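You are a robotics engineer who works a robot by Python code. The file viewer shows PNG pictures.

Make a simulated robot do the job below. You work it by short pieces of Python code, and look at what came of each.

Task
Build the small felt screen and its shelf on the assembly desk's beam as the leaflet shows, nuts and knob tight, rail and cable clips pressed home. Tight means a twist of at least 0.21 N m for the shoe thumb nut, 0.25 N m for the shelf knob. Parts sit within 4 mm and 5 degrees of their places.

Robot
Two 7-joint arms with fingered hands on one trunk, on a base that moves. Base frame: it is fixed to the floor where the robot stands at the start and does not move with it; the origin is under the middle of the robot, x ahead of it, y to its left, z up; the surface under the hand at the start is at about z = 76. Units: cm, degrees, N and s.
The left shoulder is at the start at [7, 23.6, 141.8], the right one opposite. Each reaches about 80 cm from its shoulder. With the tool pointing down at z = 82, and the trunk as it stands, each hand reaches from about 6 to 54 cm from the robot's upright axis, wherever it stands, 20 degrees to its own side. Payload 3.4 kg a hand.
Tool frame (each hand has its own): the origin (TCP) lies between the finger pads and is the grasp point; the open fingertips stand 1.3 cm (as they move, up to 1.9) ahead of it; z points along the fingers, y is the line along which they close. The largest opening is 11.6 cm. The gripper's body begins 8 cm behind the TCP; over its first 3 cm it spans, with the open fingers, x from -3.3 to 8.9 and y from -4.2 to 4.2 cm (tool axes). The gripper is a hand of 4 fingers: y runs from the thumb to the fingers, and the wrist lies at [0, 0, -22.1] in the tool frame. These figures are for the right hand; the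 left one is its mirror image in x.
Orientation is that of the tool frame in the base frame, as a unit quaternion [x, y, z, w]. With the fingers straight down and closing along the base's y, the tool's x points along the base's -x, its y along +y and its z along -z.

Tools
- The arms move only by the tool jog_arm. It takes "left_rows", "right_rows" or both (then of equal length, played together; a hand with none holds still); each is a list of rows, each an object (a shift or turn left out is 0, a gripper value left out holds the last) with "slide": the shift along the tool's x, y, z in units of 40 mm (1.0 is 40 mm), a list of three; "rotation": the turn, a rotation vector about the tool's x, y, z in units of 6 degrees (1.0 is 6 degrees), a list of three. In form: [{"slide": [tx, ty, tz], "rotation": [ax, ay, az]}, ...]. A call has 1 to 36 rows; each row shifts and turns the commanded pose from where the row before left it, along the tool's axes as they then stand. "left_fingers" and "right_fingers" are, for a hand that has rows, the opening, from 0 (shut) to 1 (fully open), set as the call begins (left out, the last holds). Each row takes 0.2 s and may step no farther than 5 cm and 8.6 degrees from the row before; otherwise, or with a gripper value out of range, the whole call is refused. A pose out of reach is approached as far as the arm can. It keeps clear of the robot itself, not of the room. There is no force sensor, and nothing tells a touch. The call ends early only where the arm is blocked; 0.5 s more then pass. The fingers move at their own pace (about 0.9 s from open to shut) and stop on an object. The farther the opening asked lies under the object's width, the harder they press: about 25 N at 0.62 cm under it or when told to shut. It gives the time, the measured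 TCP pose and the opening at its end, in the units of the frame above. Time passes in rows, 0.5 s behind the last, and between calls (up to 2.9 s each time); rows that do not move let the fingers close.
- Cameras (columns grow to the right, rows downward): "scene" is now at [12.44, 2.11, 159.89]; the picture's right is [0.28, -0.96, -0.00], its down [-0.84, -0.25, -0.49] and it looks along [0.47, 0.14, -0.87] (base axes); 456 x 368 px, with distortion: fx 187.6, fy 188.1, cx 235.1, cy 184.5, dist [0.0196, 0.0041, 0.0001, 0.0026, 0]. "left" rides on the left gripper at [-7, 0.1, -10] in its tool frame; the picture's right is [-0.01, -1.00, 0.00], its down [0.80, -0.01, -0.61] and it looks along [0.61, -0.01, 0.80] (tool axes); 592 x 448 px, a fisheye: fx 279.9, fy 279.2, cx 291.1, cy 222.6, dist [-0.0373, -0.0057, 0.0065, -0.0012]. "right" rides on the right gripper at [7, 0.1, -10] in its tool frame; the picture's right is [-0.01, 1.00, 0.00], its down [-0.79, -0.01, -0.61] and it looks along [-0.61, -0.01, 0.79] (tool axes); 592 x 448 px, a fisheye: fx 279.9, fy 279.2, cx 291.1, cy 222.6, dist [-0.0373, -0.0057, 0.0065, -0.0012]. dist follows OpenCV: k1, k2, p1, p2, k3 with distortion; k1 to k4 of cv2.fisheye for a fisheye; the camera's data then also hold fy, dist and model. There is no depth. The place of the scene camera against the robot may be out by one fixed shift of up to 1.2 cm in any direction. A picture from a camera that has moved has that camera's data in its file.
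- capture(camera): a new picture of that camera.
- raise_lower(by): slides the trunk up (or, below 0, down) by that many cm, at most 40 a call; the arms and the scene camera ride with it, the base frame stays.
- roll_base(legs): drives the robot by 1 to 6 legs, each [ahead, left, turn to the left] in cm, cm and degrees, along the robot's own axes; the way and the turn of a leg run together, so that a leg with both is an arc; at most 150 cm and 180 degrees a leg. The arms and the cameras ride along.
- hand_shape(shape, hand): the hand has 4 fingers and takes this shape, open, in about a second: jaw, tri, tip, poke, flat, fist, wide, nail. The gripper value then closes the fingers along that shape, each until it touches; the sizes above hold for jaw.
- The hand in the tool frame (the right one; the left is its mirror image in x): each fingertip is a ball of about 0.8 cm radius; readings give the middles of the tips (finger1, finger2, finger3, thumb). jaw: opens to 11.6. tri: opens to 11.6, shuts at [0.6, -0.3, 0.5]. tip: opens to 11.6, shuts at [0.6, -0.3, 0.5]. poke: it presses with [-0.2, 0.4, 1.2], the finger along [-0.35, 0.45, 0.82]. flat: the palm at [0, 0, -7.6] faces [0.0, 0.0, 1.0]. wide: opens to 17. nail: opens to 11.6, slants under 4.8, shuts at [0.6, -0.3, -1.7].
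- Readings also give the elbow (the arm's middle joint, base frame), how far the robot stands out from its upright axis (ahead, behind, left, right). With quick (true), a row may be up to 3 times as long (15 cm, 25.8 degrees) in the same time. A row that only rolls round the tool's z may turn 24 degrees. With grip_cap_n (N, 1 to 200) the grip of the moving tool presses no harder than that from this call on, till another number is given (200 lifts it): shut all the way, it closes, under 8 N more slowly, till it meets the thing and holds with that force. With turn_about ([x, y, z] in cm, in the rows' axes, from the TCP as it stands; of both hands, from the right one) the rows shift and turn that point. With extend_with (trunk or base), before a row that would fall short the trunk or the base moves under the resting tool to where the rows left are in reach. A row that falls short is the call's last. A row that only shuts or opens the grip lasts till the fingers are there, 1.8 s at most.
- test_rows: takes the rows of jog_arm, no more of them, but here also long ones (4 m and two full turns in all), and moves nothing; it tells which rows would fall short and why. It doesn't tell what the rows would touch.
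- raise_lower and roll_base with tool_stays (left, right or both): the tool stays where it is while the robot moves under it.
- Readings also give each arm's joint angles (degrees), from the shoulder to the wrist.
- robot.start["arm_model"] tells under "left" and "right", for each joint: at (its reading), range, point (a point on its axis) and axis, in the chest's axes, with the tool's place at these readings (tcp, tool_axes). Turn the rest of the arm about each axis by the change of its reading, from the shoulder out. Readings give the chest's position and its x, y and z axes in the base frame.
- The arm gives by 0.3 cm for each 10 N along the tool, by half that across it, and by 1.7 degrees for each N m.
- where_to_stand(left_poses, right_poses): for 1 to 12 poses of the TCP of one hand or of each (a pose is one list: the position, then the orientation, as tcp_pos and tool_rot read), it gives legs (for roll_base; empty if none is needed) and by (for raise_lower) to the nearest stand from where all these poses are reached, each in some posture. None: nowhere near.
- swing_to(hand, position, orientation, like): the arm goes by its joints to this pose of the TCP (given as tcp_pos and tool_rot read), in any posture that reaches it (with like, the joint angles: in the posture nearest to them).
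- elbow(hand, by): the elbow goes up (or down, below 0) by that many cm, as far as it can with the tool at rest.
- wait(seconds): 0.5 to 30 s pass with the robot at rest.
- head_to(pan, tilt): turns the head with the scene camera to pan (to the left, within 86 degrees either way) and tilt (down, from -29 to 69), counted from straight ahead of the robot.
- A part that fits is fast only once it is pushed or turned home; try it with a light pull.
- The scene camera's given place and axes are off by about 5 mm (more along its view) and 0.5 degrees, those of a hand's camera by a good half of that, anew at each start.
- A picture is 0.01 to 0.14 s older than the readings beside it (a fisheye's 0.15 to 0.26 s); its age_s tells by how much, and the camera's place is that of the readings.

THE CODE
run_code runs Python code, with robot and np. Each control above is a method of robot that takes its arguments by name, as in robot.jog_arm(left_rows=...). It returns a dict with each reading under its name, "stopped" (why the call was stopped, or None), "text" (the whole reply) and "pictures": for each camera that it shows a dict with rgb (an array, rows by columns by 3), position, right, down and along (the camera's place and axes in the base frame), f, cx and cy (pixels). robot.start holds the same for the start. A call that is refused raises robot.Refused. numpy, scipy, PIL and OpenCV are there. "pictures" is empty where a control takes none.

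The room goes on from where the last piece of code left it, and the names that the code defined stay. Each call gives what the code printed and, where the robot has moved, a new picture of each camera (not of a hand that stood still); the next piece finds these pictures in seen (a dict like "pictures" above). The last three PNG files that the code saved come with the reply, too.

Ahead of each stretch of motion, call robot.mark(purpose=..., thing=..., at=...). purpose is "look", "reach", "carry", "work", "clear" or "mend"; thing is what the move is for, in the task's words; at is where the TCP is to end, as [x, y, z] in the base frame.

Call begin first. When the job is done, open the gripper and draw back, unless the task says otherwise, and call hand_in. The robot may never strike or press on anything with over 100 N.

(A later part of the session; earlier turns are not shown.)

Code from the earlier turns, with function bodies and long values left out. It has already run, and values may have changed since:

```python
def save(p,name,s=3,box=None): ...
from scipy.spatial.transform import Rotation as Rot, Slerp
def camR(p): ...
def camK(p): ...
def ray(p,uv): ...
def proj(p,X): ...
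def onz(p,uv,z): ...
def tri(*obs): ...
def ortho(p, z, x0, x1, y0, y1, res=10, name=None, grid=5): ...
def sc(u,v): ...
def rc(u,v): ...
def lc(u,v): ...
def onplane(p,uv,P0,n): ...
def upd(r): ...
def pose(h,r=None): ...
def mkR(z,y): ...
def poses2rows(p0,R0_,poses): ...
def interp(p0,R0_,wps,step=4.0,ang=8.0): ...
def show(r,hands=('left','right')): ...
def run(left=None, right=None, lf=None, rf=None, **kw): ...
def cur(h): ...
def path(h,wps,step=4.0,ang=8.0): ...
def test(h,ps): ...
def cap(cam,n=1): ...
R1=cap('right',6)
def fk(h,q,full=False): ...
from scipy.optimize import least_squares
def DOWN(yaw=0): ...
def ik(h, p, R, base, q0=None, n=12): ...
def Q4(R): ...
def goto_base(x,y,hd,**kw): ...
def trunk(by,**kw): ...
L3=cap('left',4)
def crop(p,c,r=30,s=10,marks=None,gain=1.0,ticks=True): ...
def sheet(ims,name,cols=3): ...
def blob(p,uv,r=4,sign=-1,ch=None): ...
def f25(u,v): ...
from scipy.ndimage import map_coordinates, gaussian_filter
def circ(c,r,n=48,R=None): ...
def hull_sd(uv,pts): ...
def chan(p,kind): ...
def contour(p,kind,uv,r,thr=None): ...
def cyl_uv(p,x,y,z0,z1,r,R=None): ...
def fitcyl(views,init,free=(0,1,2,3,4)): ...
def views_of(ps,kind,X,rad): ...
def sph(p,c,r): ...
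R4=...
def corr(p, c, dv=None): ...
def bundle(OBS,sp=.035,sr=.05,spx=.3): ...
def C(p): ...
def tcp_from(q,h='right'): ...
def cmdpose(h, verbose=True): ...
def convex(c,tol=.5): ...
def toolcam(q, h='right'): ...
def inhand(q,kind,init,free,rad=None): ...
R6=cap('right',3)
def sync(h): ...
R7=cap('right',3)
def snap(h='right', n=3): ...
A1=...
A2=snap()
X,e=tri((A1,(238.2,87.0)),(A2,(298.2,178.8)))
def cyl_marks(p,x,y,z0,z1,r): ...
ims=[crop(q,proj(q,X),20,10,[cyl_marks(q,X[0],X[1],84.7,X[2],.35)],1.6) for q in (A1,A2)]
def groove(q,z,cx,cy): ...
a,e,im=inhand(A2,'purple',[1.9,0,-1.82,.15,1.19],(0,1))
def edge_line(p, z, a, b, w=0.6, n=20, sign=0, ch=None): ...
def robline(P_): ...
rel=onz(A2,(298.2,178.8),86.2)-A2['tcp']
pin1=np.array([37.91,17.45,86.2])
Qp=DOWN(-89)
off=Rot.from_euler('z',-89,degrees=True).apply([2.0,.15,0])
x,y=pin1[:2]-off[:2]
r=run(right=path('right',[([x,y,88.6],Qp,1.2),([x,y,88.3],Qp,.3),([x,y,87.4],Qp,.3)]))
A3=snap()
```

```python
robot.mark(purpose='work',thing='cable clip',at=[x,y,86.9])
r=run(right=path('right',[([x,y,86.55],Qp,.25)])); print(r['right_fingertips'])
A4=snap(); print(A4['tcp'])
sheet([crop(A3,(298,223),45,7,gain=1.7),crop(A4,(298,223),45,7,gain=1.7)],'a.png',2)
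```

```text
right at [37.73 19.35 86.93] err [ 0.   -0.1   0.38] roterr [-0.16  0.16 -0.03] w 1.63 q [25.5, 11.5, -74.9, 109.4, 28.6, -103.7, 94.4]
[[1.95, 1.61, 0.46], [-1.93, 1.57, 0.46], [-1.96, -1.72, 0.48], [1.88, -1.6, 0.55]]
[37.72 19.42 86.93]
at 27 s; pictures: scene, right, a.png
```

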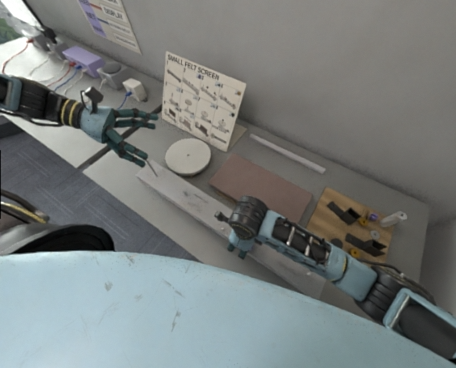

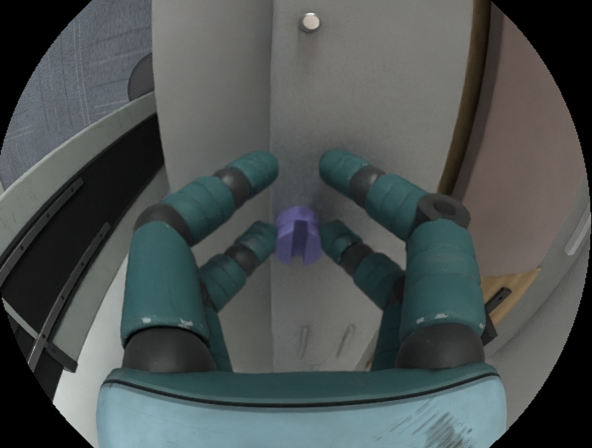

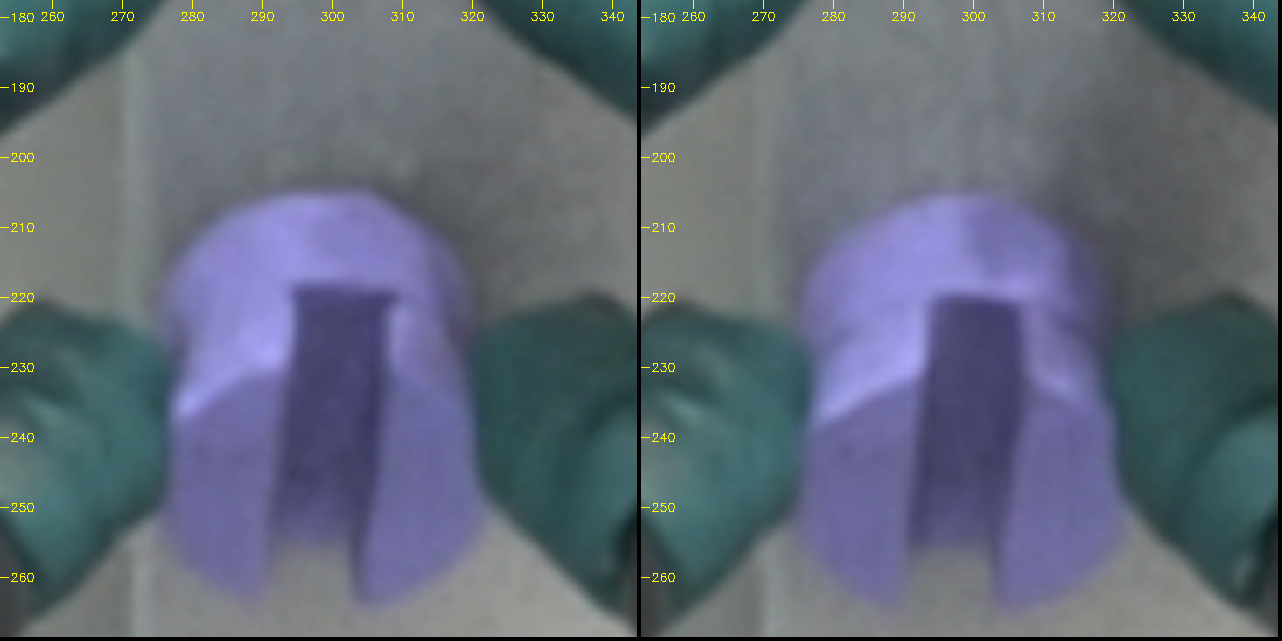

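```python
r=run(right=path('right',[([x,y,86.1],Qp,.25)])); print(r['right_fingertips'])
A5=snap(); print(A5['tcp'])
sheet([crop(A4,(298,223),45,7,gain=1.7),crop(A5,(298,223),45,7,gain=1.7)],'a.png',2)
for q in (A3,A4,A5):
    u=blob(q,(310,22),10,1); print(u,onz(q,u,86.2))
```

```text
right at [37.69 19.51 86.67] err [-0.04  0.06  0.57] roterr [-0.41  0.08 -0.03] w 1.66 q [25.5, 11.3, -75.0, 108.9, 28.4, -103.6, 94.3]
[[1.95, 1.61, 0.46], [-1.86, 1.53, 0.37], [-1.96, -1.72, 0.48], [1.88, -1.6, 0.55]]
[37.72 19.52 86.72]
[310.82  22.05] [38.27 27.35 86.2 ]
[311.16  20.12] [38.22 27.35 86.2 ]
[312.04  19.36] [38.24 27.47 86.2 ]
at 28 s; pictures: scene, a.png
```

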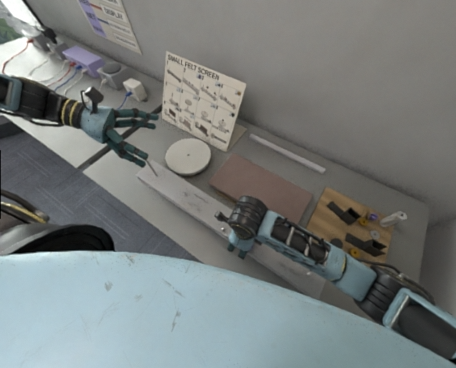

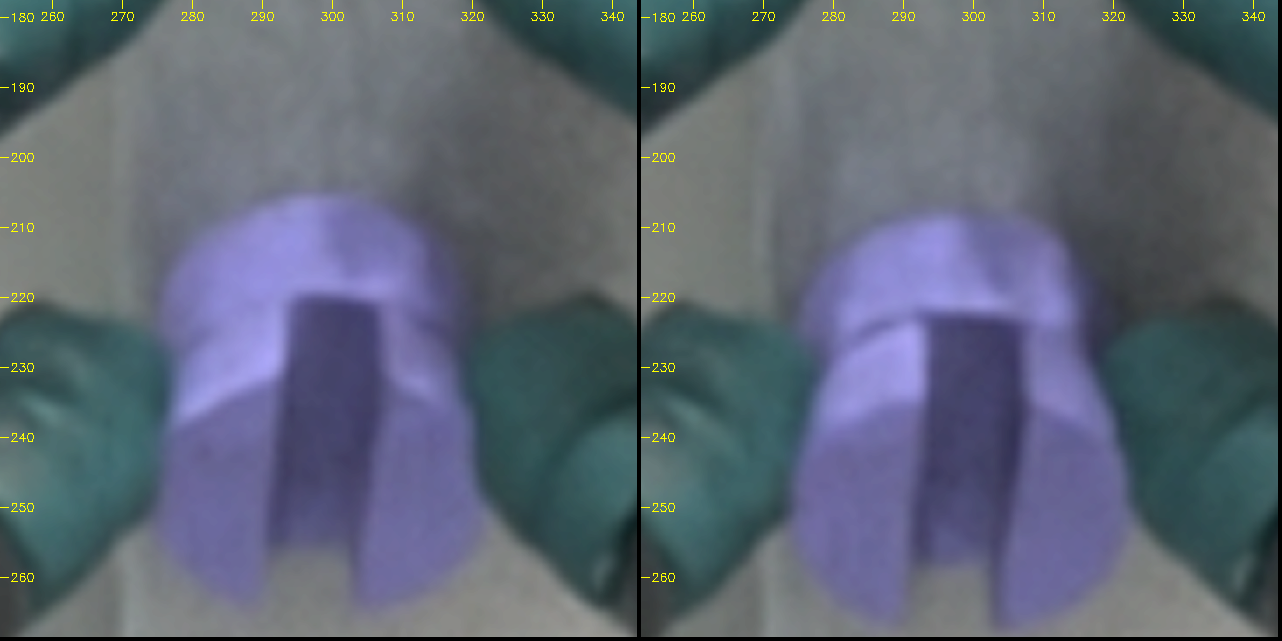

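```python
r=run(right=path('right',[([x,y,87.05],Qp,.4)])); print(r['right_fingertips'])
A6=snap(); print(A6['tcp'])
sheet([crop(A5,(298,223),45,7,gain=1.7),crop(A6,(298,223),45,7,gain=1.7),crop(A5,(325,335),45,7,gain=1.7),crop(A6,(325,335),45,7,gain=1.7)],'a.png',2)
def shift(a,b,box):
    x0,y0,x1,y1=box; A_=a['rgb'].astype(np.float32).mean(2);B_=b['rgb'].astype(np.float32).mean(2)
    A_=gaussian_filter(A_,.8)-gaussian_filter(A_,5);B_=gaussian_filter(B_,.8)-gaussian_filter(B_,5)
    Y,X=np.mgrid[y0:y1,x0:x1]; t=A_[Y,X].ravel(); t=(t-t.mean())/t.std()
    def f(d):
        v=map_coordinates(B_,[Y+d[1],X+d[0]],order=1).ravel(); return (v-v.mean())/v.std()-t
    best=min([(dx,dy) for dx in range(-6,7) for dy in range(-9,10)],key=lambda d:np.sum(f(d)**2))
    o=least_squares(f,np.array(best)+.1,diff_step=None); return o.x,round(1-np.mean(o.fun**2)/2,2)
for a,b in ((A3,A4),(A4,A5),(A5,A6)): print('clip',shift(a,b,(284,240,314,270)),'ribs',shift(a,b,(295,315,360,365)))
```

```text
right at [37.82 19.45 86.94] err [ 0.09  0.   -0.11] roterr [ 0.08  0.24 -0.03] w 1.51 q [25.9, 11.8, -75.4, 109.6, 29.0, -103.3, 94.9]
[[1.95, 1.61, 0.46], [-1.91, 1.58, 0.63], [-1.96, -1.72, 0.48], [1.88, -1.6, 0.55]]
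[37.76 19.48 87.03]
clip (array([-0.73,  0.5 ]), np.float32(0.94)) ribs (array([0.62, 3.6 ]), np.float32(0.76))
clip (array([0.42, 2.24]), np.float32(0.94)) ribs (array([0.29, 0.18]), np.float32(0.95))
clip (array([-0.4 , -2.14]), np.float32(0.96)) ribs (array([-0.13, -0.26]), np.float32(0.95))
at 29 s; pictures: scene, a.png
```

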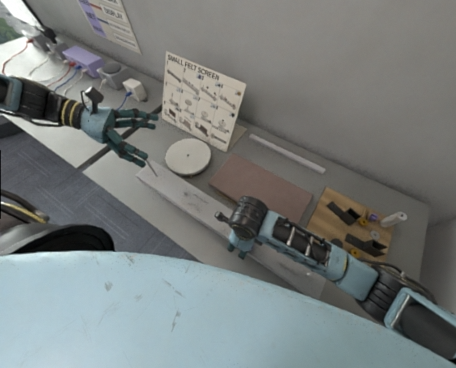

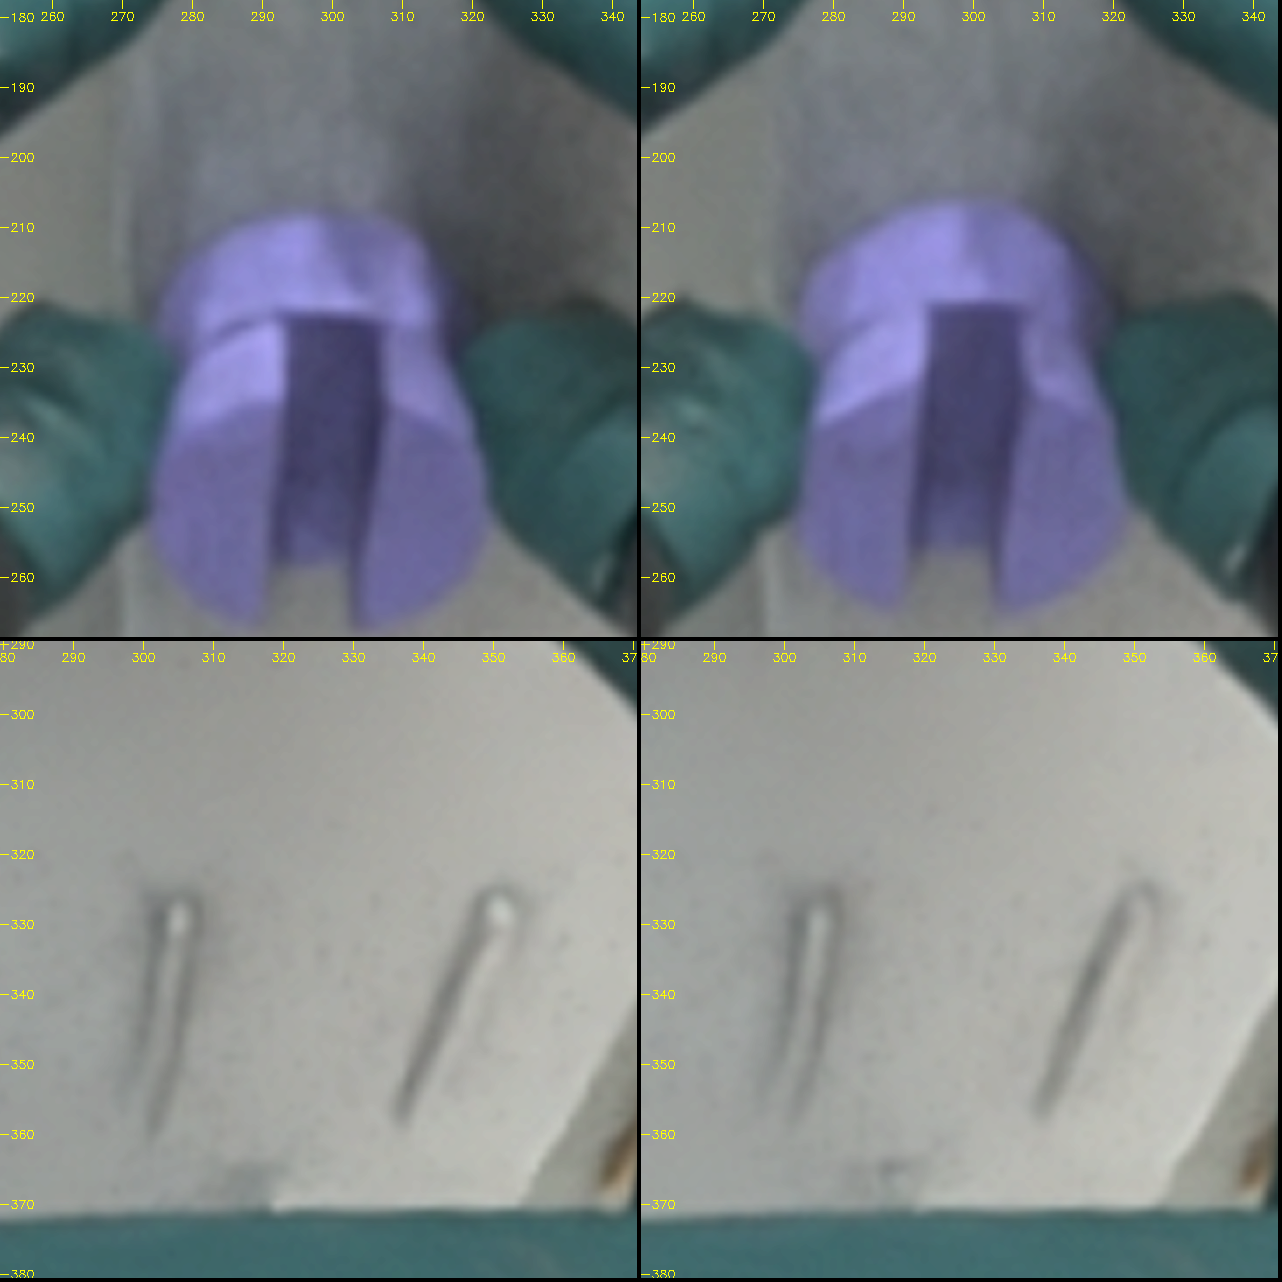

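```python
r=run(right=path('right',[([x,y,87.3],Qp,.4)])); print(r['right_fingertips'])
A7=snap(); print(A7['tcp'])
print('clip',shift(A6,A7,(284,240,314,270)),'ribs',shift(A6,A7,(295,315,360,365)))
sheet([crop(A6,(298,223),45,7,gain=1.7),crop(A7,(298,223),45,7,gain=1.7)],'a.png',2)
```

```text
right at [37.78 19.4  87.49] err [ 0.05 -0.05  0.19] roterr [ 0.08  0.24 -0.03] w 1.57 q [26.1, 11.7, -75.2, 110.1, 29.2, -104.0, 95.0]
[[1.95, 1.61, 0.46], [-1.91, 1.62, 0.51], [-1.96, -1.72, 0.48], [1.88, -1.6, 0.55]]
[37.76 19.44 87.4 ]
clip (array([0.23, 1.03]), np.float32(0.91)) ribs (array([-0.98, -1.98]), np.float32(0.88))
at 30 s; pictures: scene, right, a.png
```

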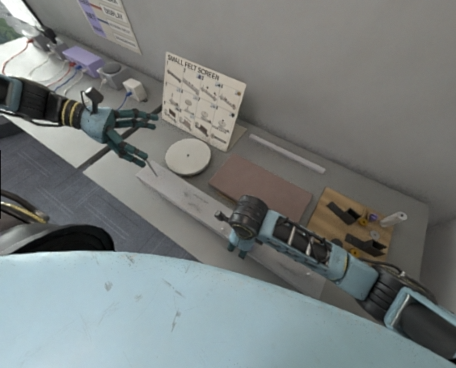

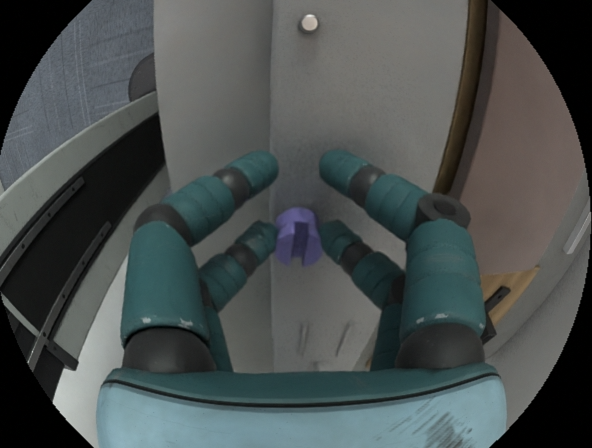

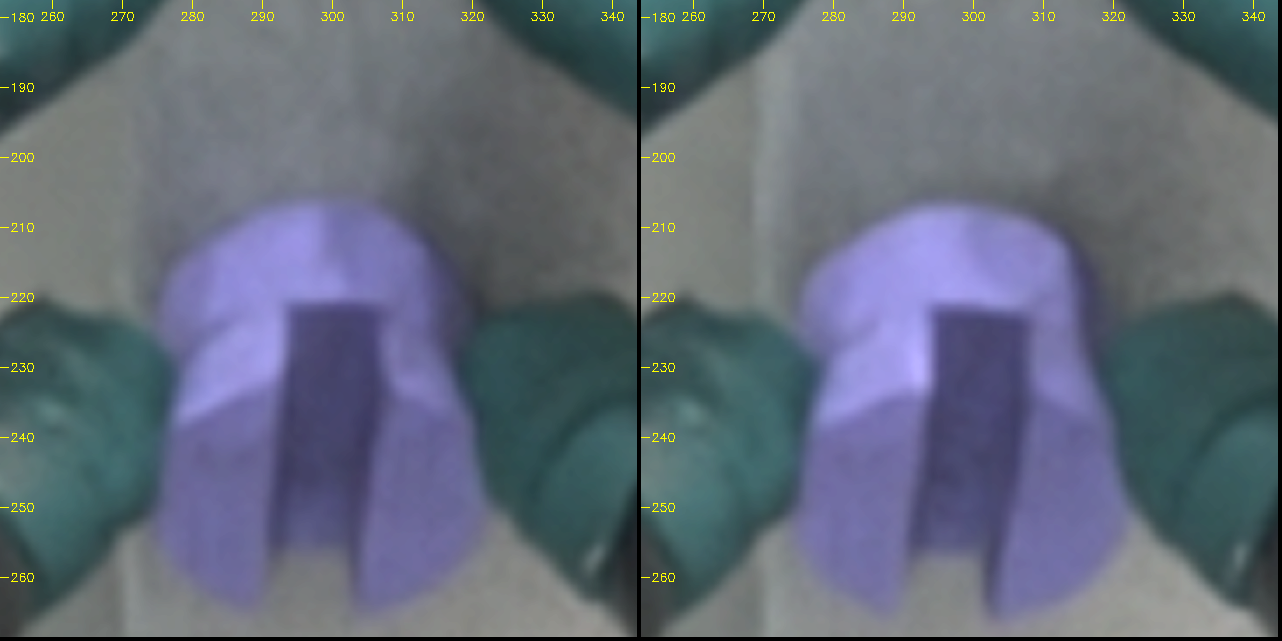

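```python
r=run(right=path('right',[([x,y,86.95],Qp,.4)]))
r=run(right=path('right',[([x,y,86.95],Qp),([x,y,87.2],Qp),([x,y,89.3],Qp,1.1)]),rf=0.29)
A8=snap()
v=[(q,convex(c)) for q,c in views_of([A8],'purple',[37.9,17.45,86.2],1.4)]
a,e=fitcyl(v,[37.9,17.45,85.2,87.2,1.19],(0,1,2,3)); print(a,e)
a2,e=fitcyl(v,[37.9,17.45,85.25,87.22,1.19],(0,1)); print(a2,e)
print(pose('right')[0],r['right_fingertips'])
sheet([crop(A8,proj(A8,[37.9,17.45,86.2]),40,9,[v[0][1],(cyl_uv(A8,*a),(0,255,0))],1.7)],'a.png',1)
```

```text
right at [37.76 19.5  86.97] err [0.03 0.05 0.02] roterr [-0.08  0.24 -0.03] w 1.56 q [26.0, 11.7, -75.3, 109.5, 29.0, -103.4, 94.8]
right at [37.76 19.38 89.27] err [ 0.03 -0.07 -0.03] roterr [ 0.08  0.24 -0.03] w 3.18 q [26.7, 11.1, -73.8, 112.6, 30.3, -107.3, 95.6]
[37.94 17.4  86.99 88.63  1.19] 0.7924705600520389
[37.95 16.32 85.25 87.22  1.19] 2.5450308887860262
[37.76 19.38 89.27] [[1.82, 2.55, 0.56], [-1.9, 2.12, 0.34], [-1.95, -2.1, 0.41], [1.92, -2.51, 0.49]]
at 33 s; pictures: scene, right, a.png
```

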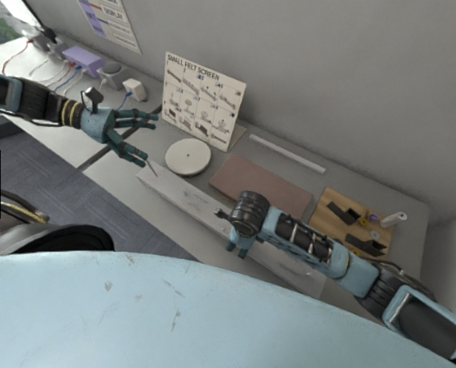

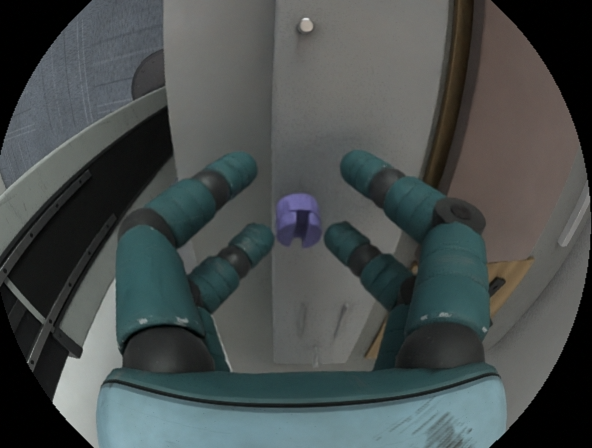

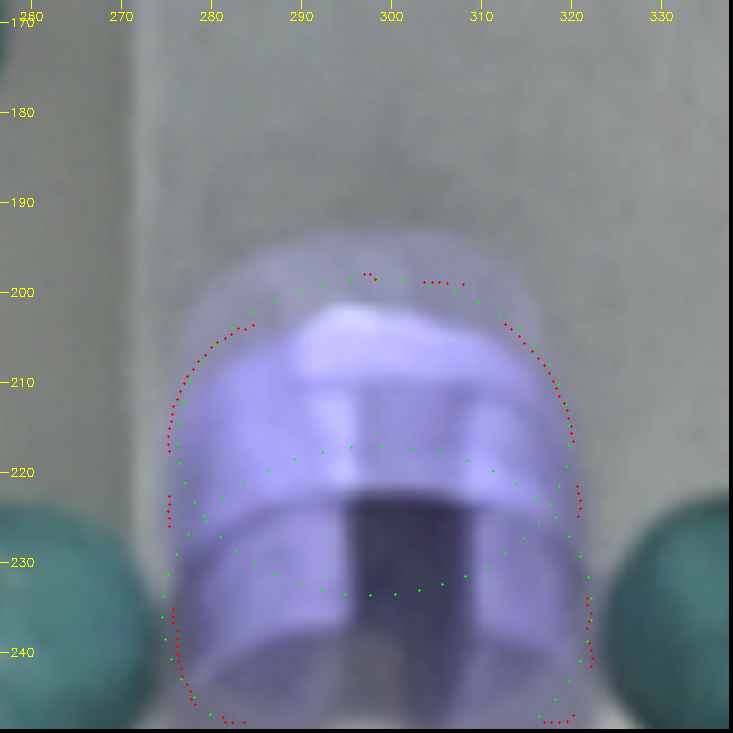

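```python
A9=snap(n=2); save(A9,'a.png',5,(200,110,400,290))
L4=cap('left',3); save(L4,'b.png',6,tuple(np.r_[proj(L4,[38,18,86])-[70,50],proj(L4,[38,18,86])+[70,50]].astype(int)))
print(proj(A9,[37.9,17.45,86.2]))
```

```text
[297.24 207.94]
at 34 s; pictures: a.png, b.png
```

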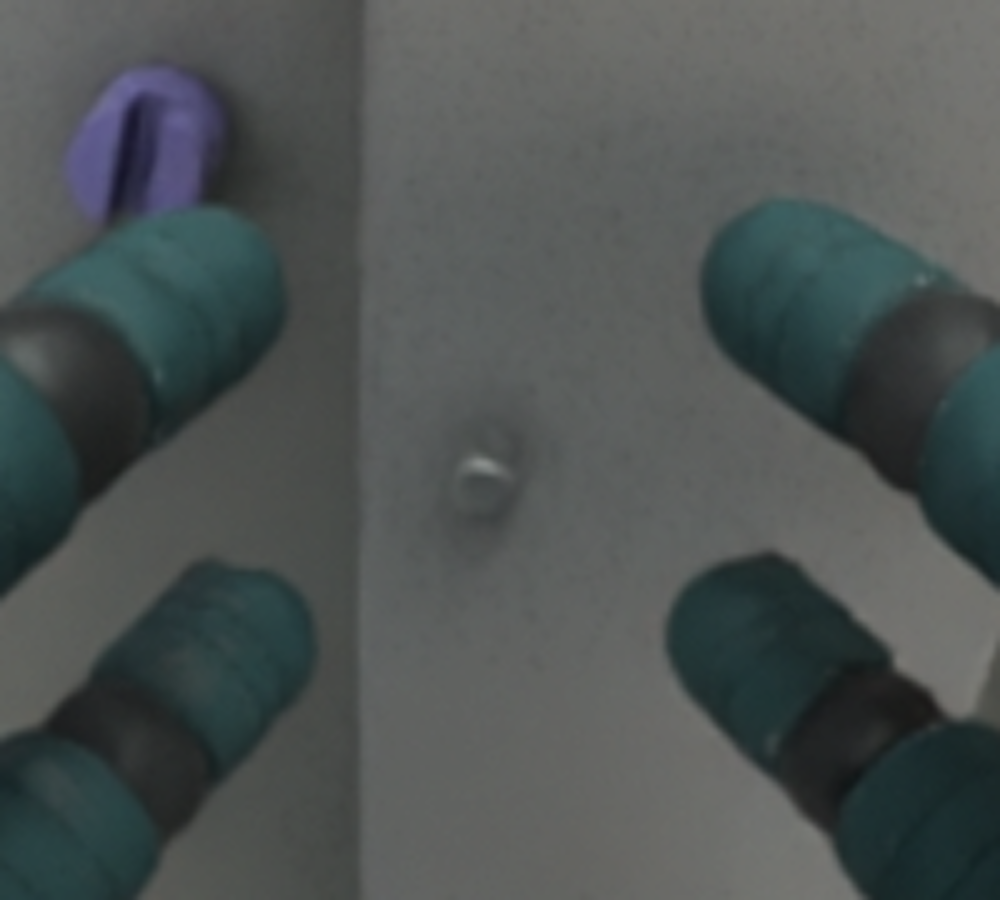

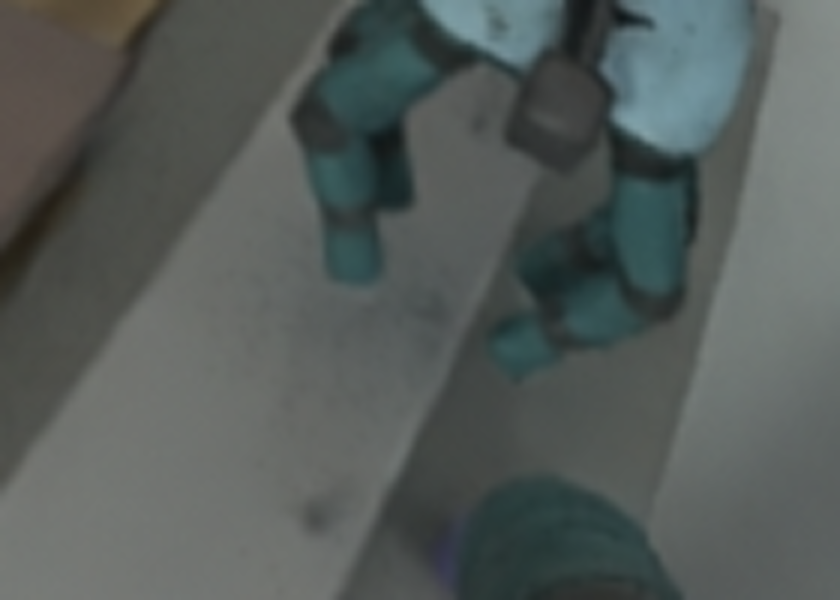

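```python
X=onz(A9,(229,142),78.0); print(X)
c=convex(contour(A9,'purple',(229,140),26,0.045)); c=c[c[:,1]<149]
a,e=fitcyl([(A9,c)],[X[0],X[1],76.3,78.27,1.19],(0,1)); print(a,e)
a2,e=fitcyl([(A9,c)],a,(0,1,2,3)); print(a2,e)
im=ortho(A9,78.3,a[0]-2.5,a[0]+2.5,a[1]-2.5,a[1]+2.5,100,None,1)
sheet([crop(A9,(229,140),30,8,[c,(cyl_uv(A9,*a),(0,255,0))],1.7),np.clip(im*1.7,0,255).astype(np.uint8)],'a.png',2)
# desk height from its front edge, seen in two views
for z in (75.5,76,76.5):
    print(z,robline(edge_line(A1,z,(25.9,14),(26.2,22),1.0))[0]@[18,1],robline(edge_line(C(R1),z,(24.9,-14),(25.1,-10),1.0))[0]@[-12,1]+30*.0375)
S2=cap('scene',3); save(S2,'b.png',5,(150,170,330,290))
```

```text
[32.41 18.41 78.  ]
[32.27 18.49 76.3  78.27  1.19] 0.5811125612995094
[32.49 18.75 77.21 79.21  1.19] 0.1897143417847581
75.5 25.8648639967825 25.88061193925525
76 26.143460616370128 25.897658128785704
76.5 26.41829264339667 25.90162732330154
at 34 s; pictures: a.png, b.png
```

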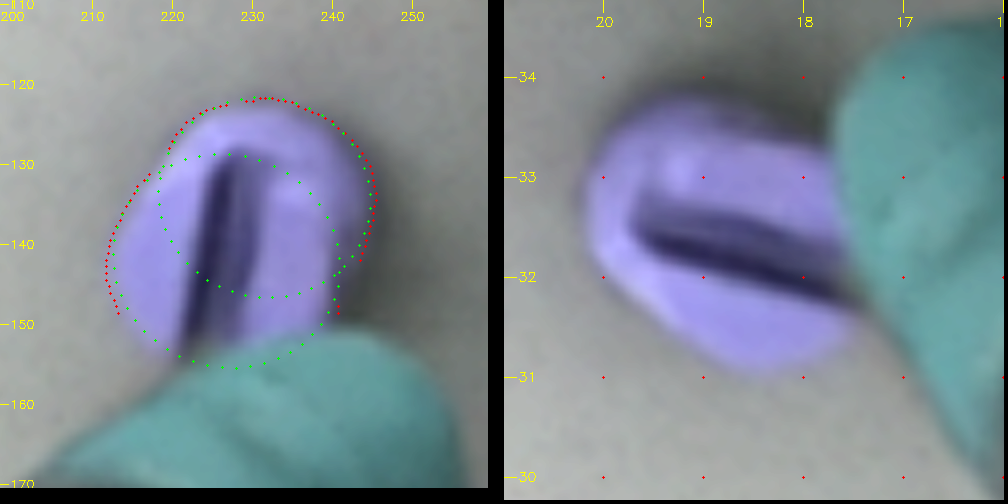

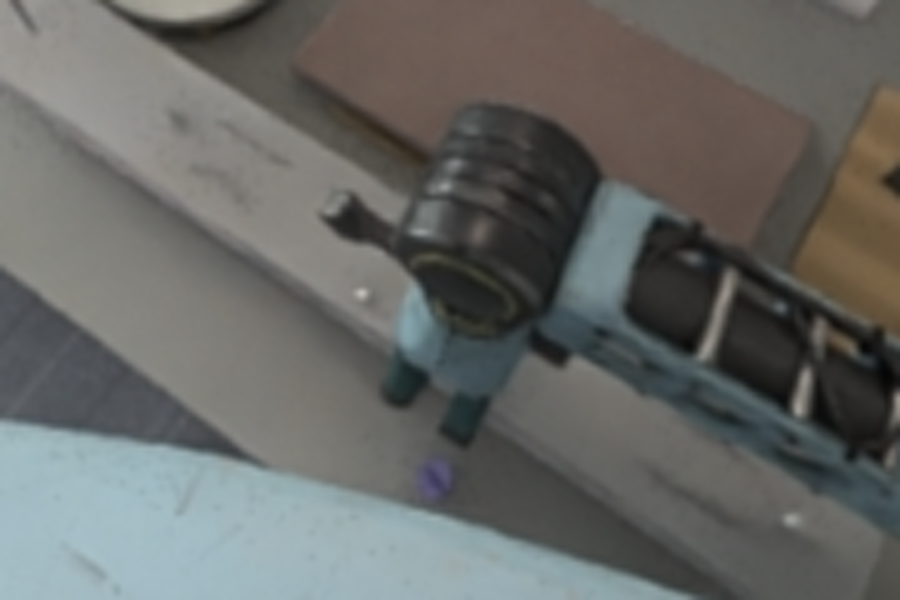

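```python
Qm=DOWN(-15.6); cl=np.array([32.3,18.5,0]); tcp=cl+Qm.apply([1.9,-.1,0])
robot.mark(purpose='mend',thing='cable clip',at=[tcp[0],tcp[1],77.8])
ps=path('right',[([tcp[0]+1,tcp[1],89.3],DOWN(-25),3),([tcp[0],tcp[1],87.5],Qm,3),([tcp[0],tcp[1],81],Qm,2.5)])
t=test('right',ps+[(np.array([tcp[0],tcp[1],77.7]),Qm)]); print(t)
if 'every row' in t:
    r=run(right=ps,rf=0.32); print(r['right_fingertips'])
    B1=snap(); save(B1,'a.png',4,(170,90,430,300))
    a,e,im=inhand(B1,'purple',[1.9,0,-4.8,-2.8,1.19],(0,1,2,3)); print(a,e); sheet([im],'b.png',1)
    v=[(q,convex(c)) for q,c in views_of([B1],'purple',[32.3,18.5,77.3],1.4)]+[(A9,c)]
    print(fitcyl(v,[32.3,18.5,76.3,78.3,1.19],(0,1,2,3)))
```

```text
14 every row is in reach
every row is in reach
right fingertips at the last pose, as now bent (base frame): [[29.3, 21.8, 77.3], [33.0, 20.8, 77.2], [31.6, 16.0, 77.3], [28.0, 17.0, 77.2]]
right at [30.55 18.93 81.11] err [0.11 0.02 0.11] roterr [-0.23  0.03 -0.03] w 3.76 q [35.2, 10.2, -99.5, 105.2, 33.1, -89.1, 40.9]
[[1.84, 2.72, 0.5], [-1.86, 2.61, 0.49], [-1.94, -2.68, 0.42], [1.95, -2.71, 0.58]]
[ 1.63 -0.31 -4.98 -3.06  1.19] 0.3430452043635299
(array([32.14, 18.11, 75.75, 77.84,  1.19]), np.float64(0.9754192014929631))
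at 37 s; pictures: scene, right, a.png, b.png
```

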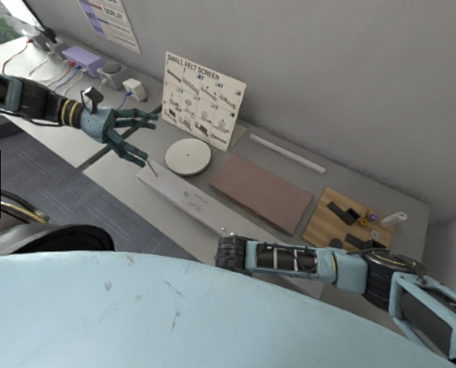

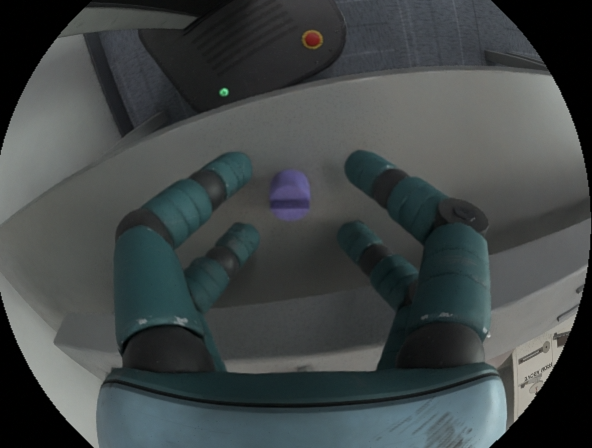

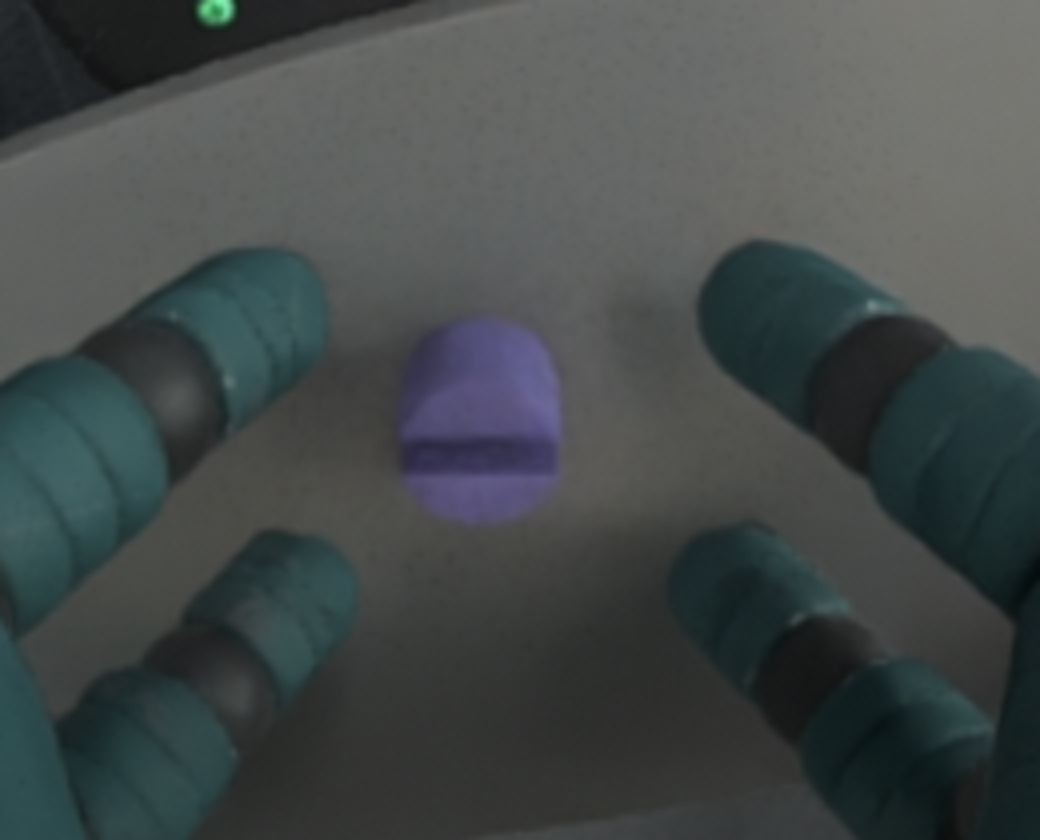

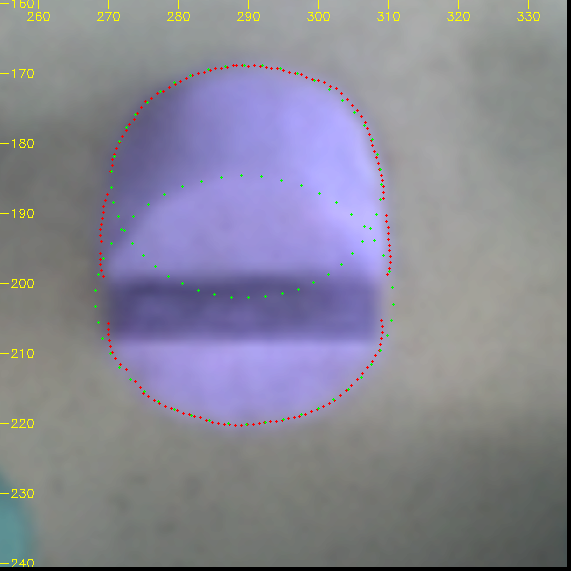

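```python
def hz(Q,v): return (Q*DOWN().inv()).apply(v)   # from the yaw-0 hand frame to base
p,R=cur('right'); tcp=p+hz(Qm,[1.64-1.9,-.31-.12,0])
r=run(right=path('right',[([tcp[0],tcp[1],79.8],Qm,1.3),([tcp[0],tcp[1],77.6],Qm,1.1)]))
B2=snap(); a,e,im=inhand(B2,'purple',[1.9,0,-1.6,.4,1.19],(0,1,2,3)); print(a,e); sheet([im],'b.png',1)
if abs(a[0]-1.9)<.15 and abs(a[1]-.12)<.15:
    p,R=cur('right'); r=run(right=[(p,R)]*5,rf=0.135); print(r['right_fingertips'])
    B3=snap(); sheet([im,crop(B3,(298,233),40,7,gain=1.8)],'b.png',2)
```

```text
right at [30.1  18.44 77.56] err [ 0.02 -0.13 -0.04] roterr [-0.24 -0.08 -0.03] w 3.76 q [33.9, 9.7, -102.2, 99.6, 31.2, -83.5, 40.6]
[ 1.97  0.14 -1.65  0.32  1.19] 0.4081790213180872
right at [30.06 18.5  77.82] err [-0.02 -0.07  0.22] roterr [-0.24 -0.08 -0.03] w 1.94 q [33.9, 9.6, -102.1, 99.9, 31.3, -83.9, 40.7]
[[1.95, 0.35, -0.14], [-1.9, 1.64, 0.3], [-1.88, -1.64, 0.34], [1.89, -1.02, 0.06]]
at 41 s; pictures: scene, right, b.png
```

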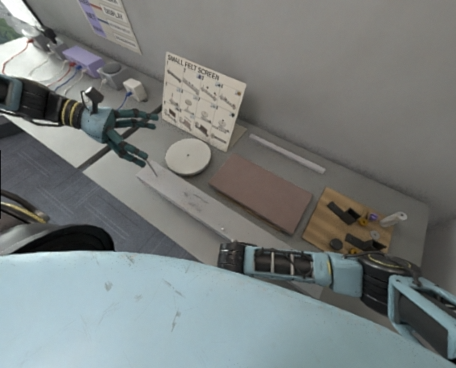

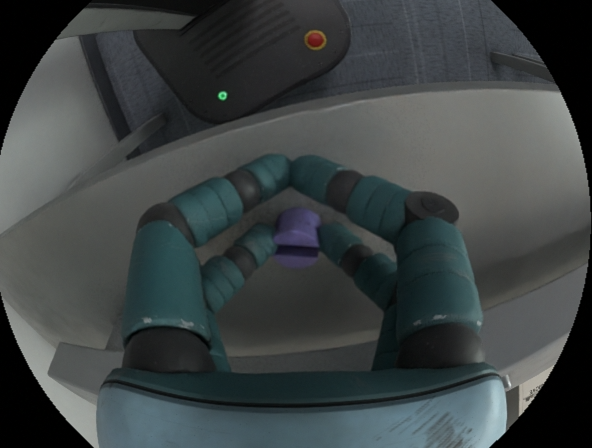

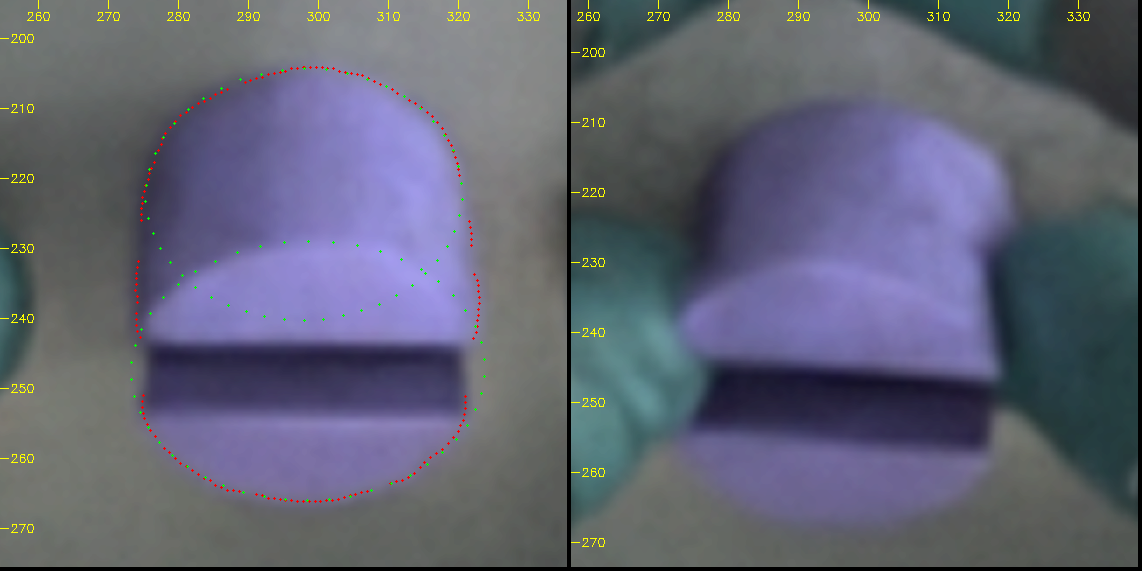

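```python
p,R=cur('right')
r=run(right=path('right',[(p+[0,0,1.6],R,.8),(p+[0,0,12],R,3.5)])); print(r['right_fingertips'])
B4=snap(); sheet([crop(B2,(298,233),40,8,gain=1.8),crop(B4,(298,233),40,8,gain=1.8)],'b.png',2)
```

```text
right at [30.11 18.53 89.72] err [ 0.03 -0.04  0.12] roterr [-0.11  0.02 -0.03] w 1.46 q [39.7, 9.6, -94.4, 119.0, 39.8, -102.3, 46.1]
[[1.81, 1.63, 0.41], [-1.88, 1.56, 0.45], [-1.84, -1.7, 0.5], [1.89, -1.59, 0.5]]
at 43 s; pictures: scene, right, b.png
```

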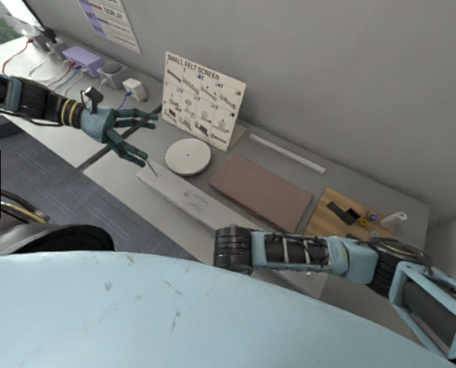

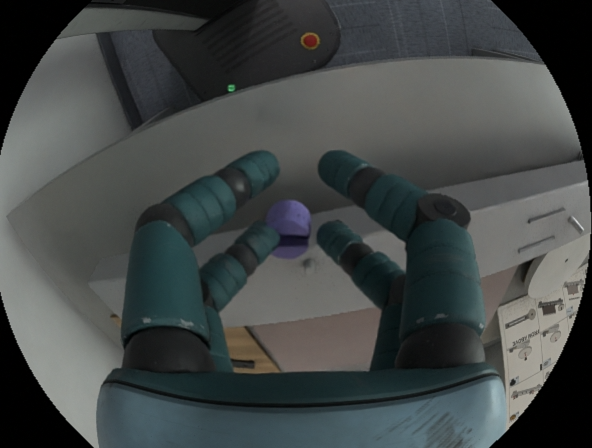

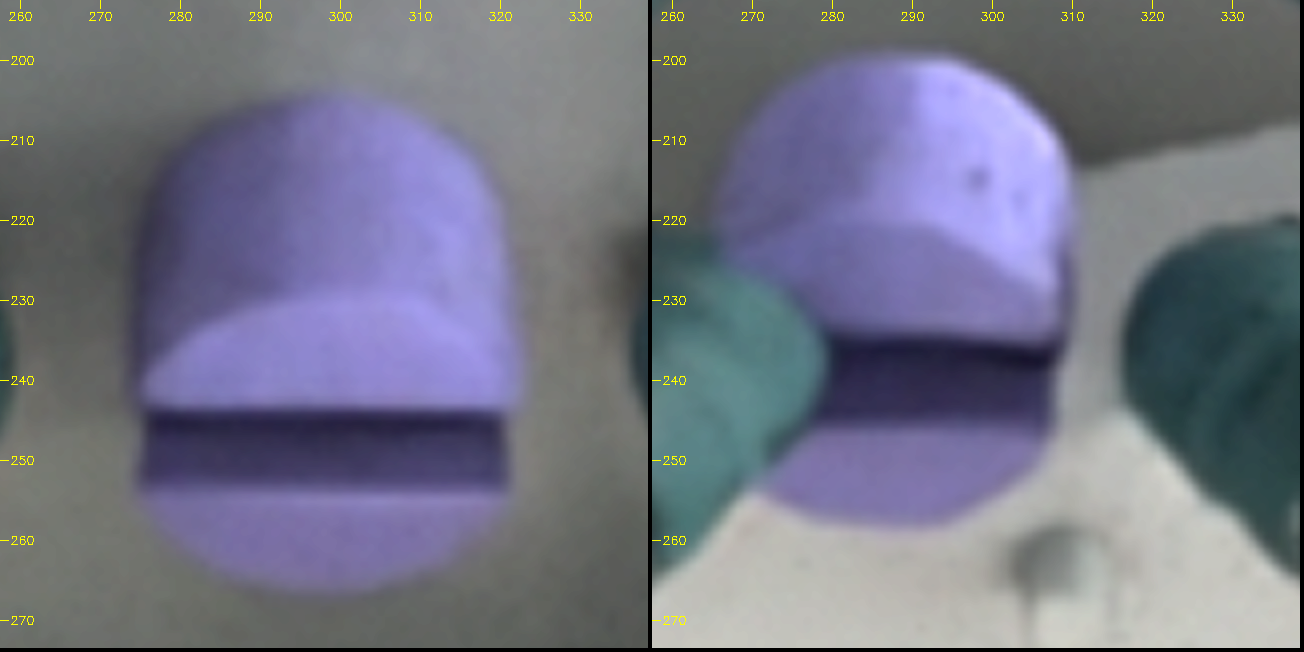

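```python
B5=snap(n=1); save(B5,'a.png',2.5)
S2=cap('scene',2); save(S2,'b.png',5,(130,170,330,300))
```

```text
at 43 s; pictures: a.png, b.png
```

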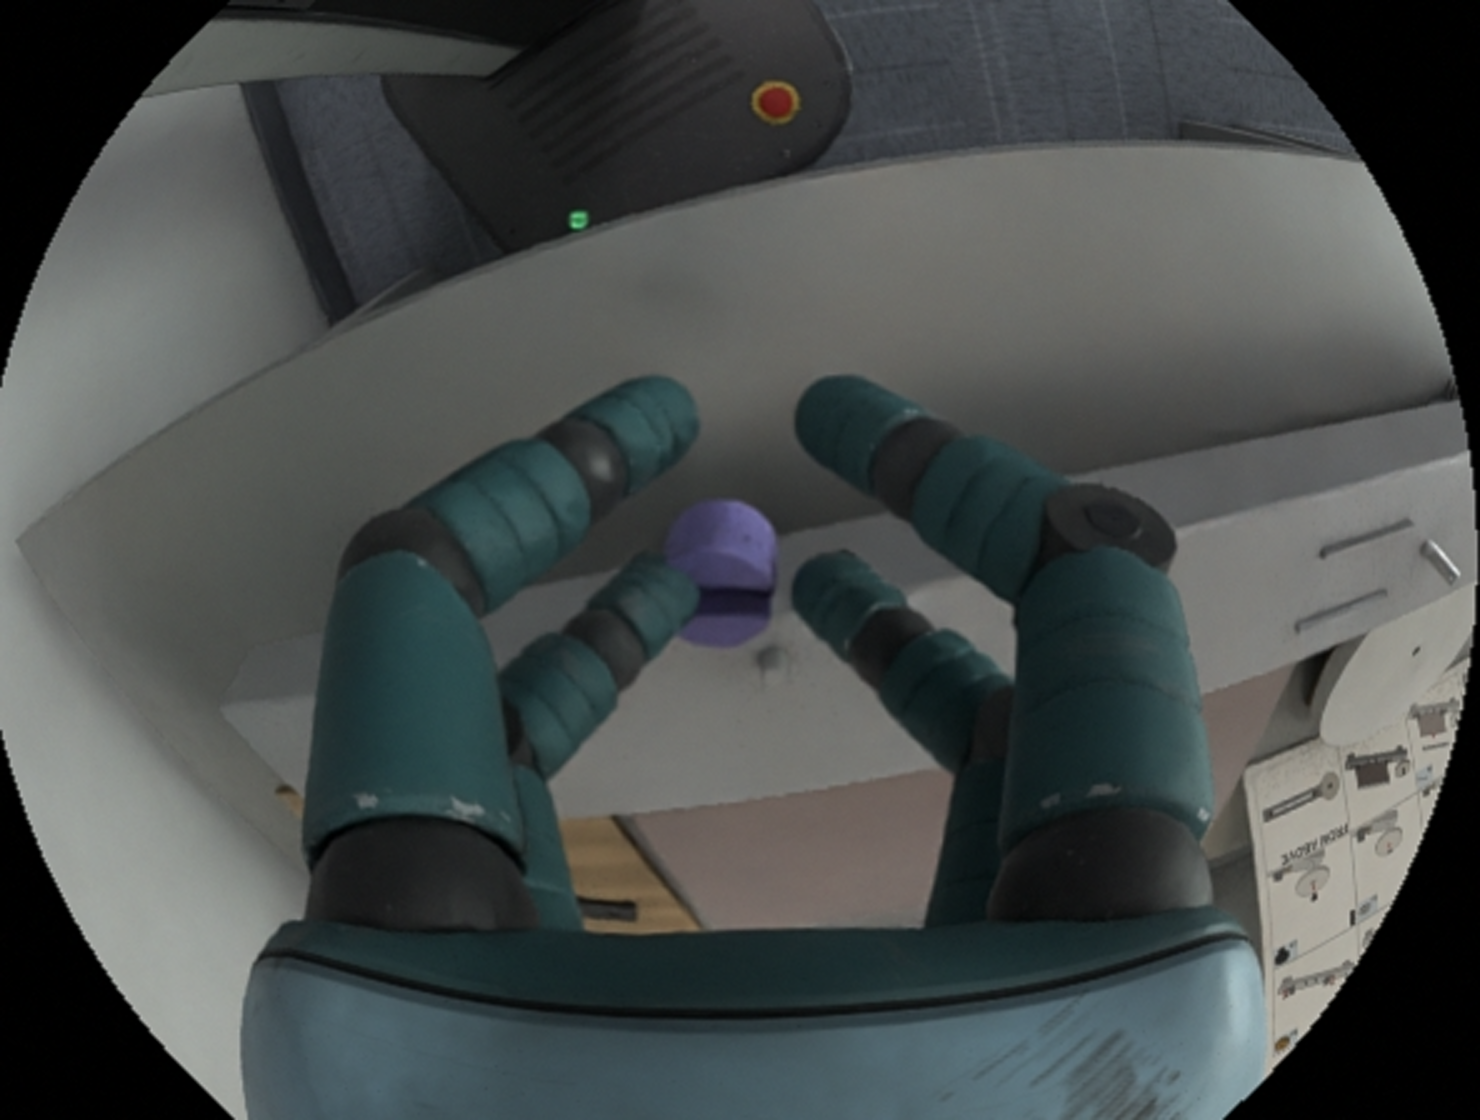

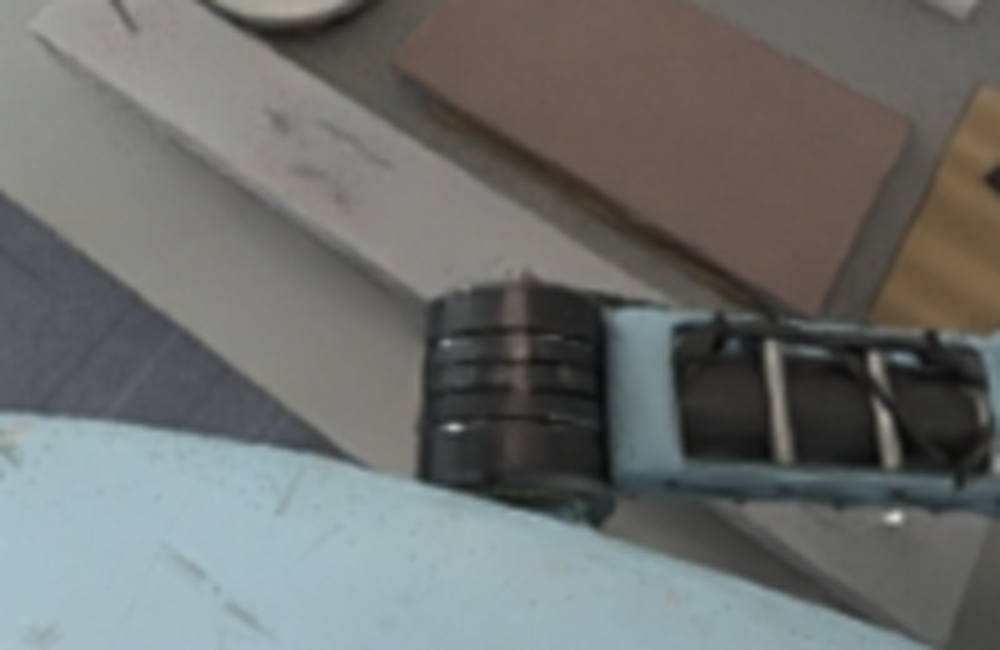

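```python
B5=snap(n=5)
def clip_pts(c,Rm,r=1.19,H=1.97,g=.34,hb=1.2):
    a=np.linspace(0,2*np.pi,72,endpoint=False); ring=np.c_[r*np.cos(a),r*np.sin(a),0*a]
    top=ring[np.abs(ring[:,0])>g]+[0,0,H]; yy=np.sqrt(r*r-g*g); s=np.linspace(-yy,yy,14)
    ed=np.r_[np.c_[0*s+g,s,0*s+H],np.c_[0*s-g,s,0*s+H]]
    return np.array(c)+Rm.apply(np.r_[ring,top,ed]),len(ring)+len(top)
t=toolcam(B5['raw'])
c=contour(t,'purple',(288,230),42,0.05); c=convex(c,.6); c=c[~((c[:,0]<279)&(c[:,1]>220)&(c[:,1]<256))]
def g_(v): return clip_pts(v[:3],Rot.from_rotvec(np.radians(v[3:6])))
E1=np.array([[282,234.2],[292,234.7],[304,236.3]]); E2=np.array([[280,246.3],[292,245.6],[304,245.0]]); TOPARC=np.array([[270,224.0],[278,221.2],[286,220.3],[294,222.3],[302,226.5]])
def ld(uv,P_):
    d=uv[-1]-uv[0]; n=np.array([-d[1],d[0]])/np.linalg.norm(d); return (P_-uv[0])@n
def f(v):
    X,n=g_(v); uv=proj(t,X); top=uv[72:n]
    return np.r_[hull_sd(uv,c),2*ld(uv[n+14:],E1),1*ld(uv[n:n+14],E2),2*hull_sd(top,TOPARC)]
o=least_squares(f,[2.2,-.3,-2.6,0,0,0],loss='soft_l1',f_scale=.5,x_scale=[1,1,1,30,30,30]); print(o.x,np.sqrt(np.mean(o.fun**2)))
sheet([crop(B5,(292,230),40,9,gain=1.8),crop(t,(292,230),40,9,[c,(proj(t,g_(o.x)[0]),(0,255,0))],1.8)],'a.png',2)
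L4=cap('left',3); u=proj(L4,[32,18.3,88]); print(u); sheet([crop(L4,u,50,8,gain=1.6)],'b.png',1)
```

```text
[ 1.97 -0.33 -2.17  5.12 -1.93 -1.09] 0.453116560461268
[449.08 137.61]
at 43 s; pictures: a.png, b.png
```

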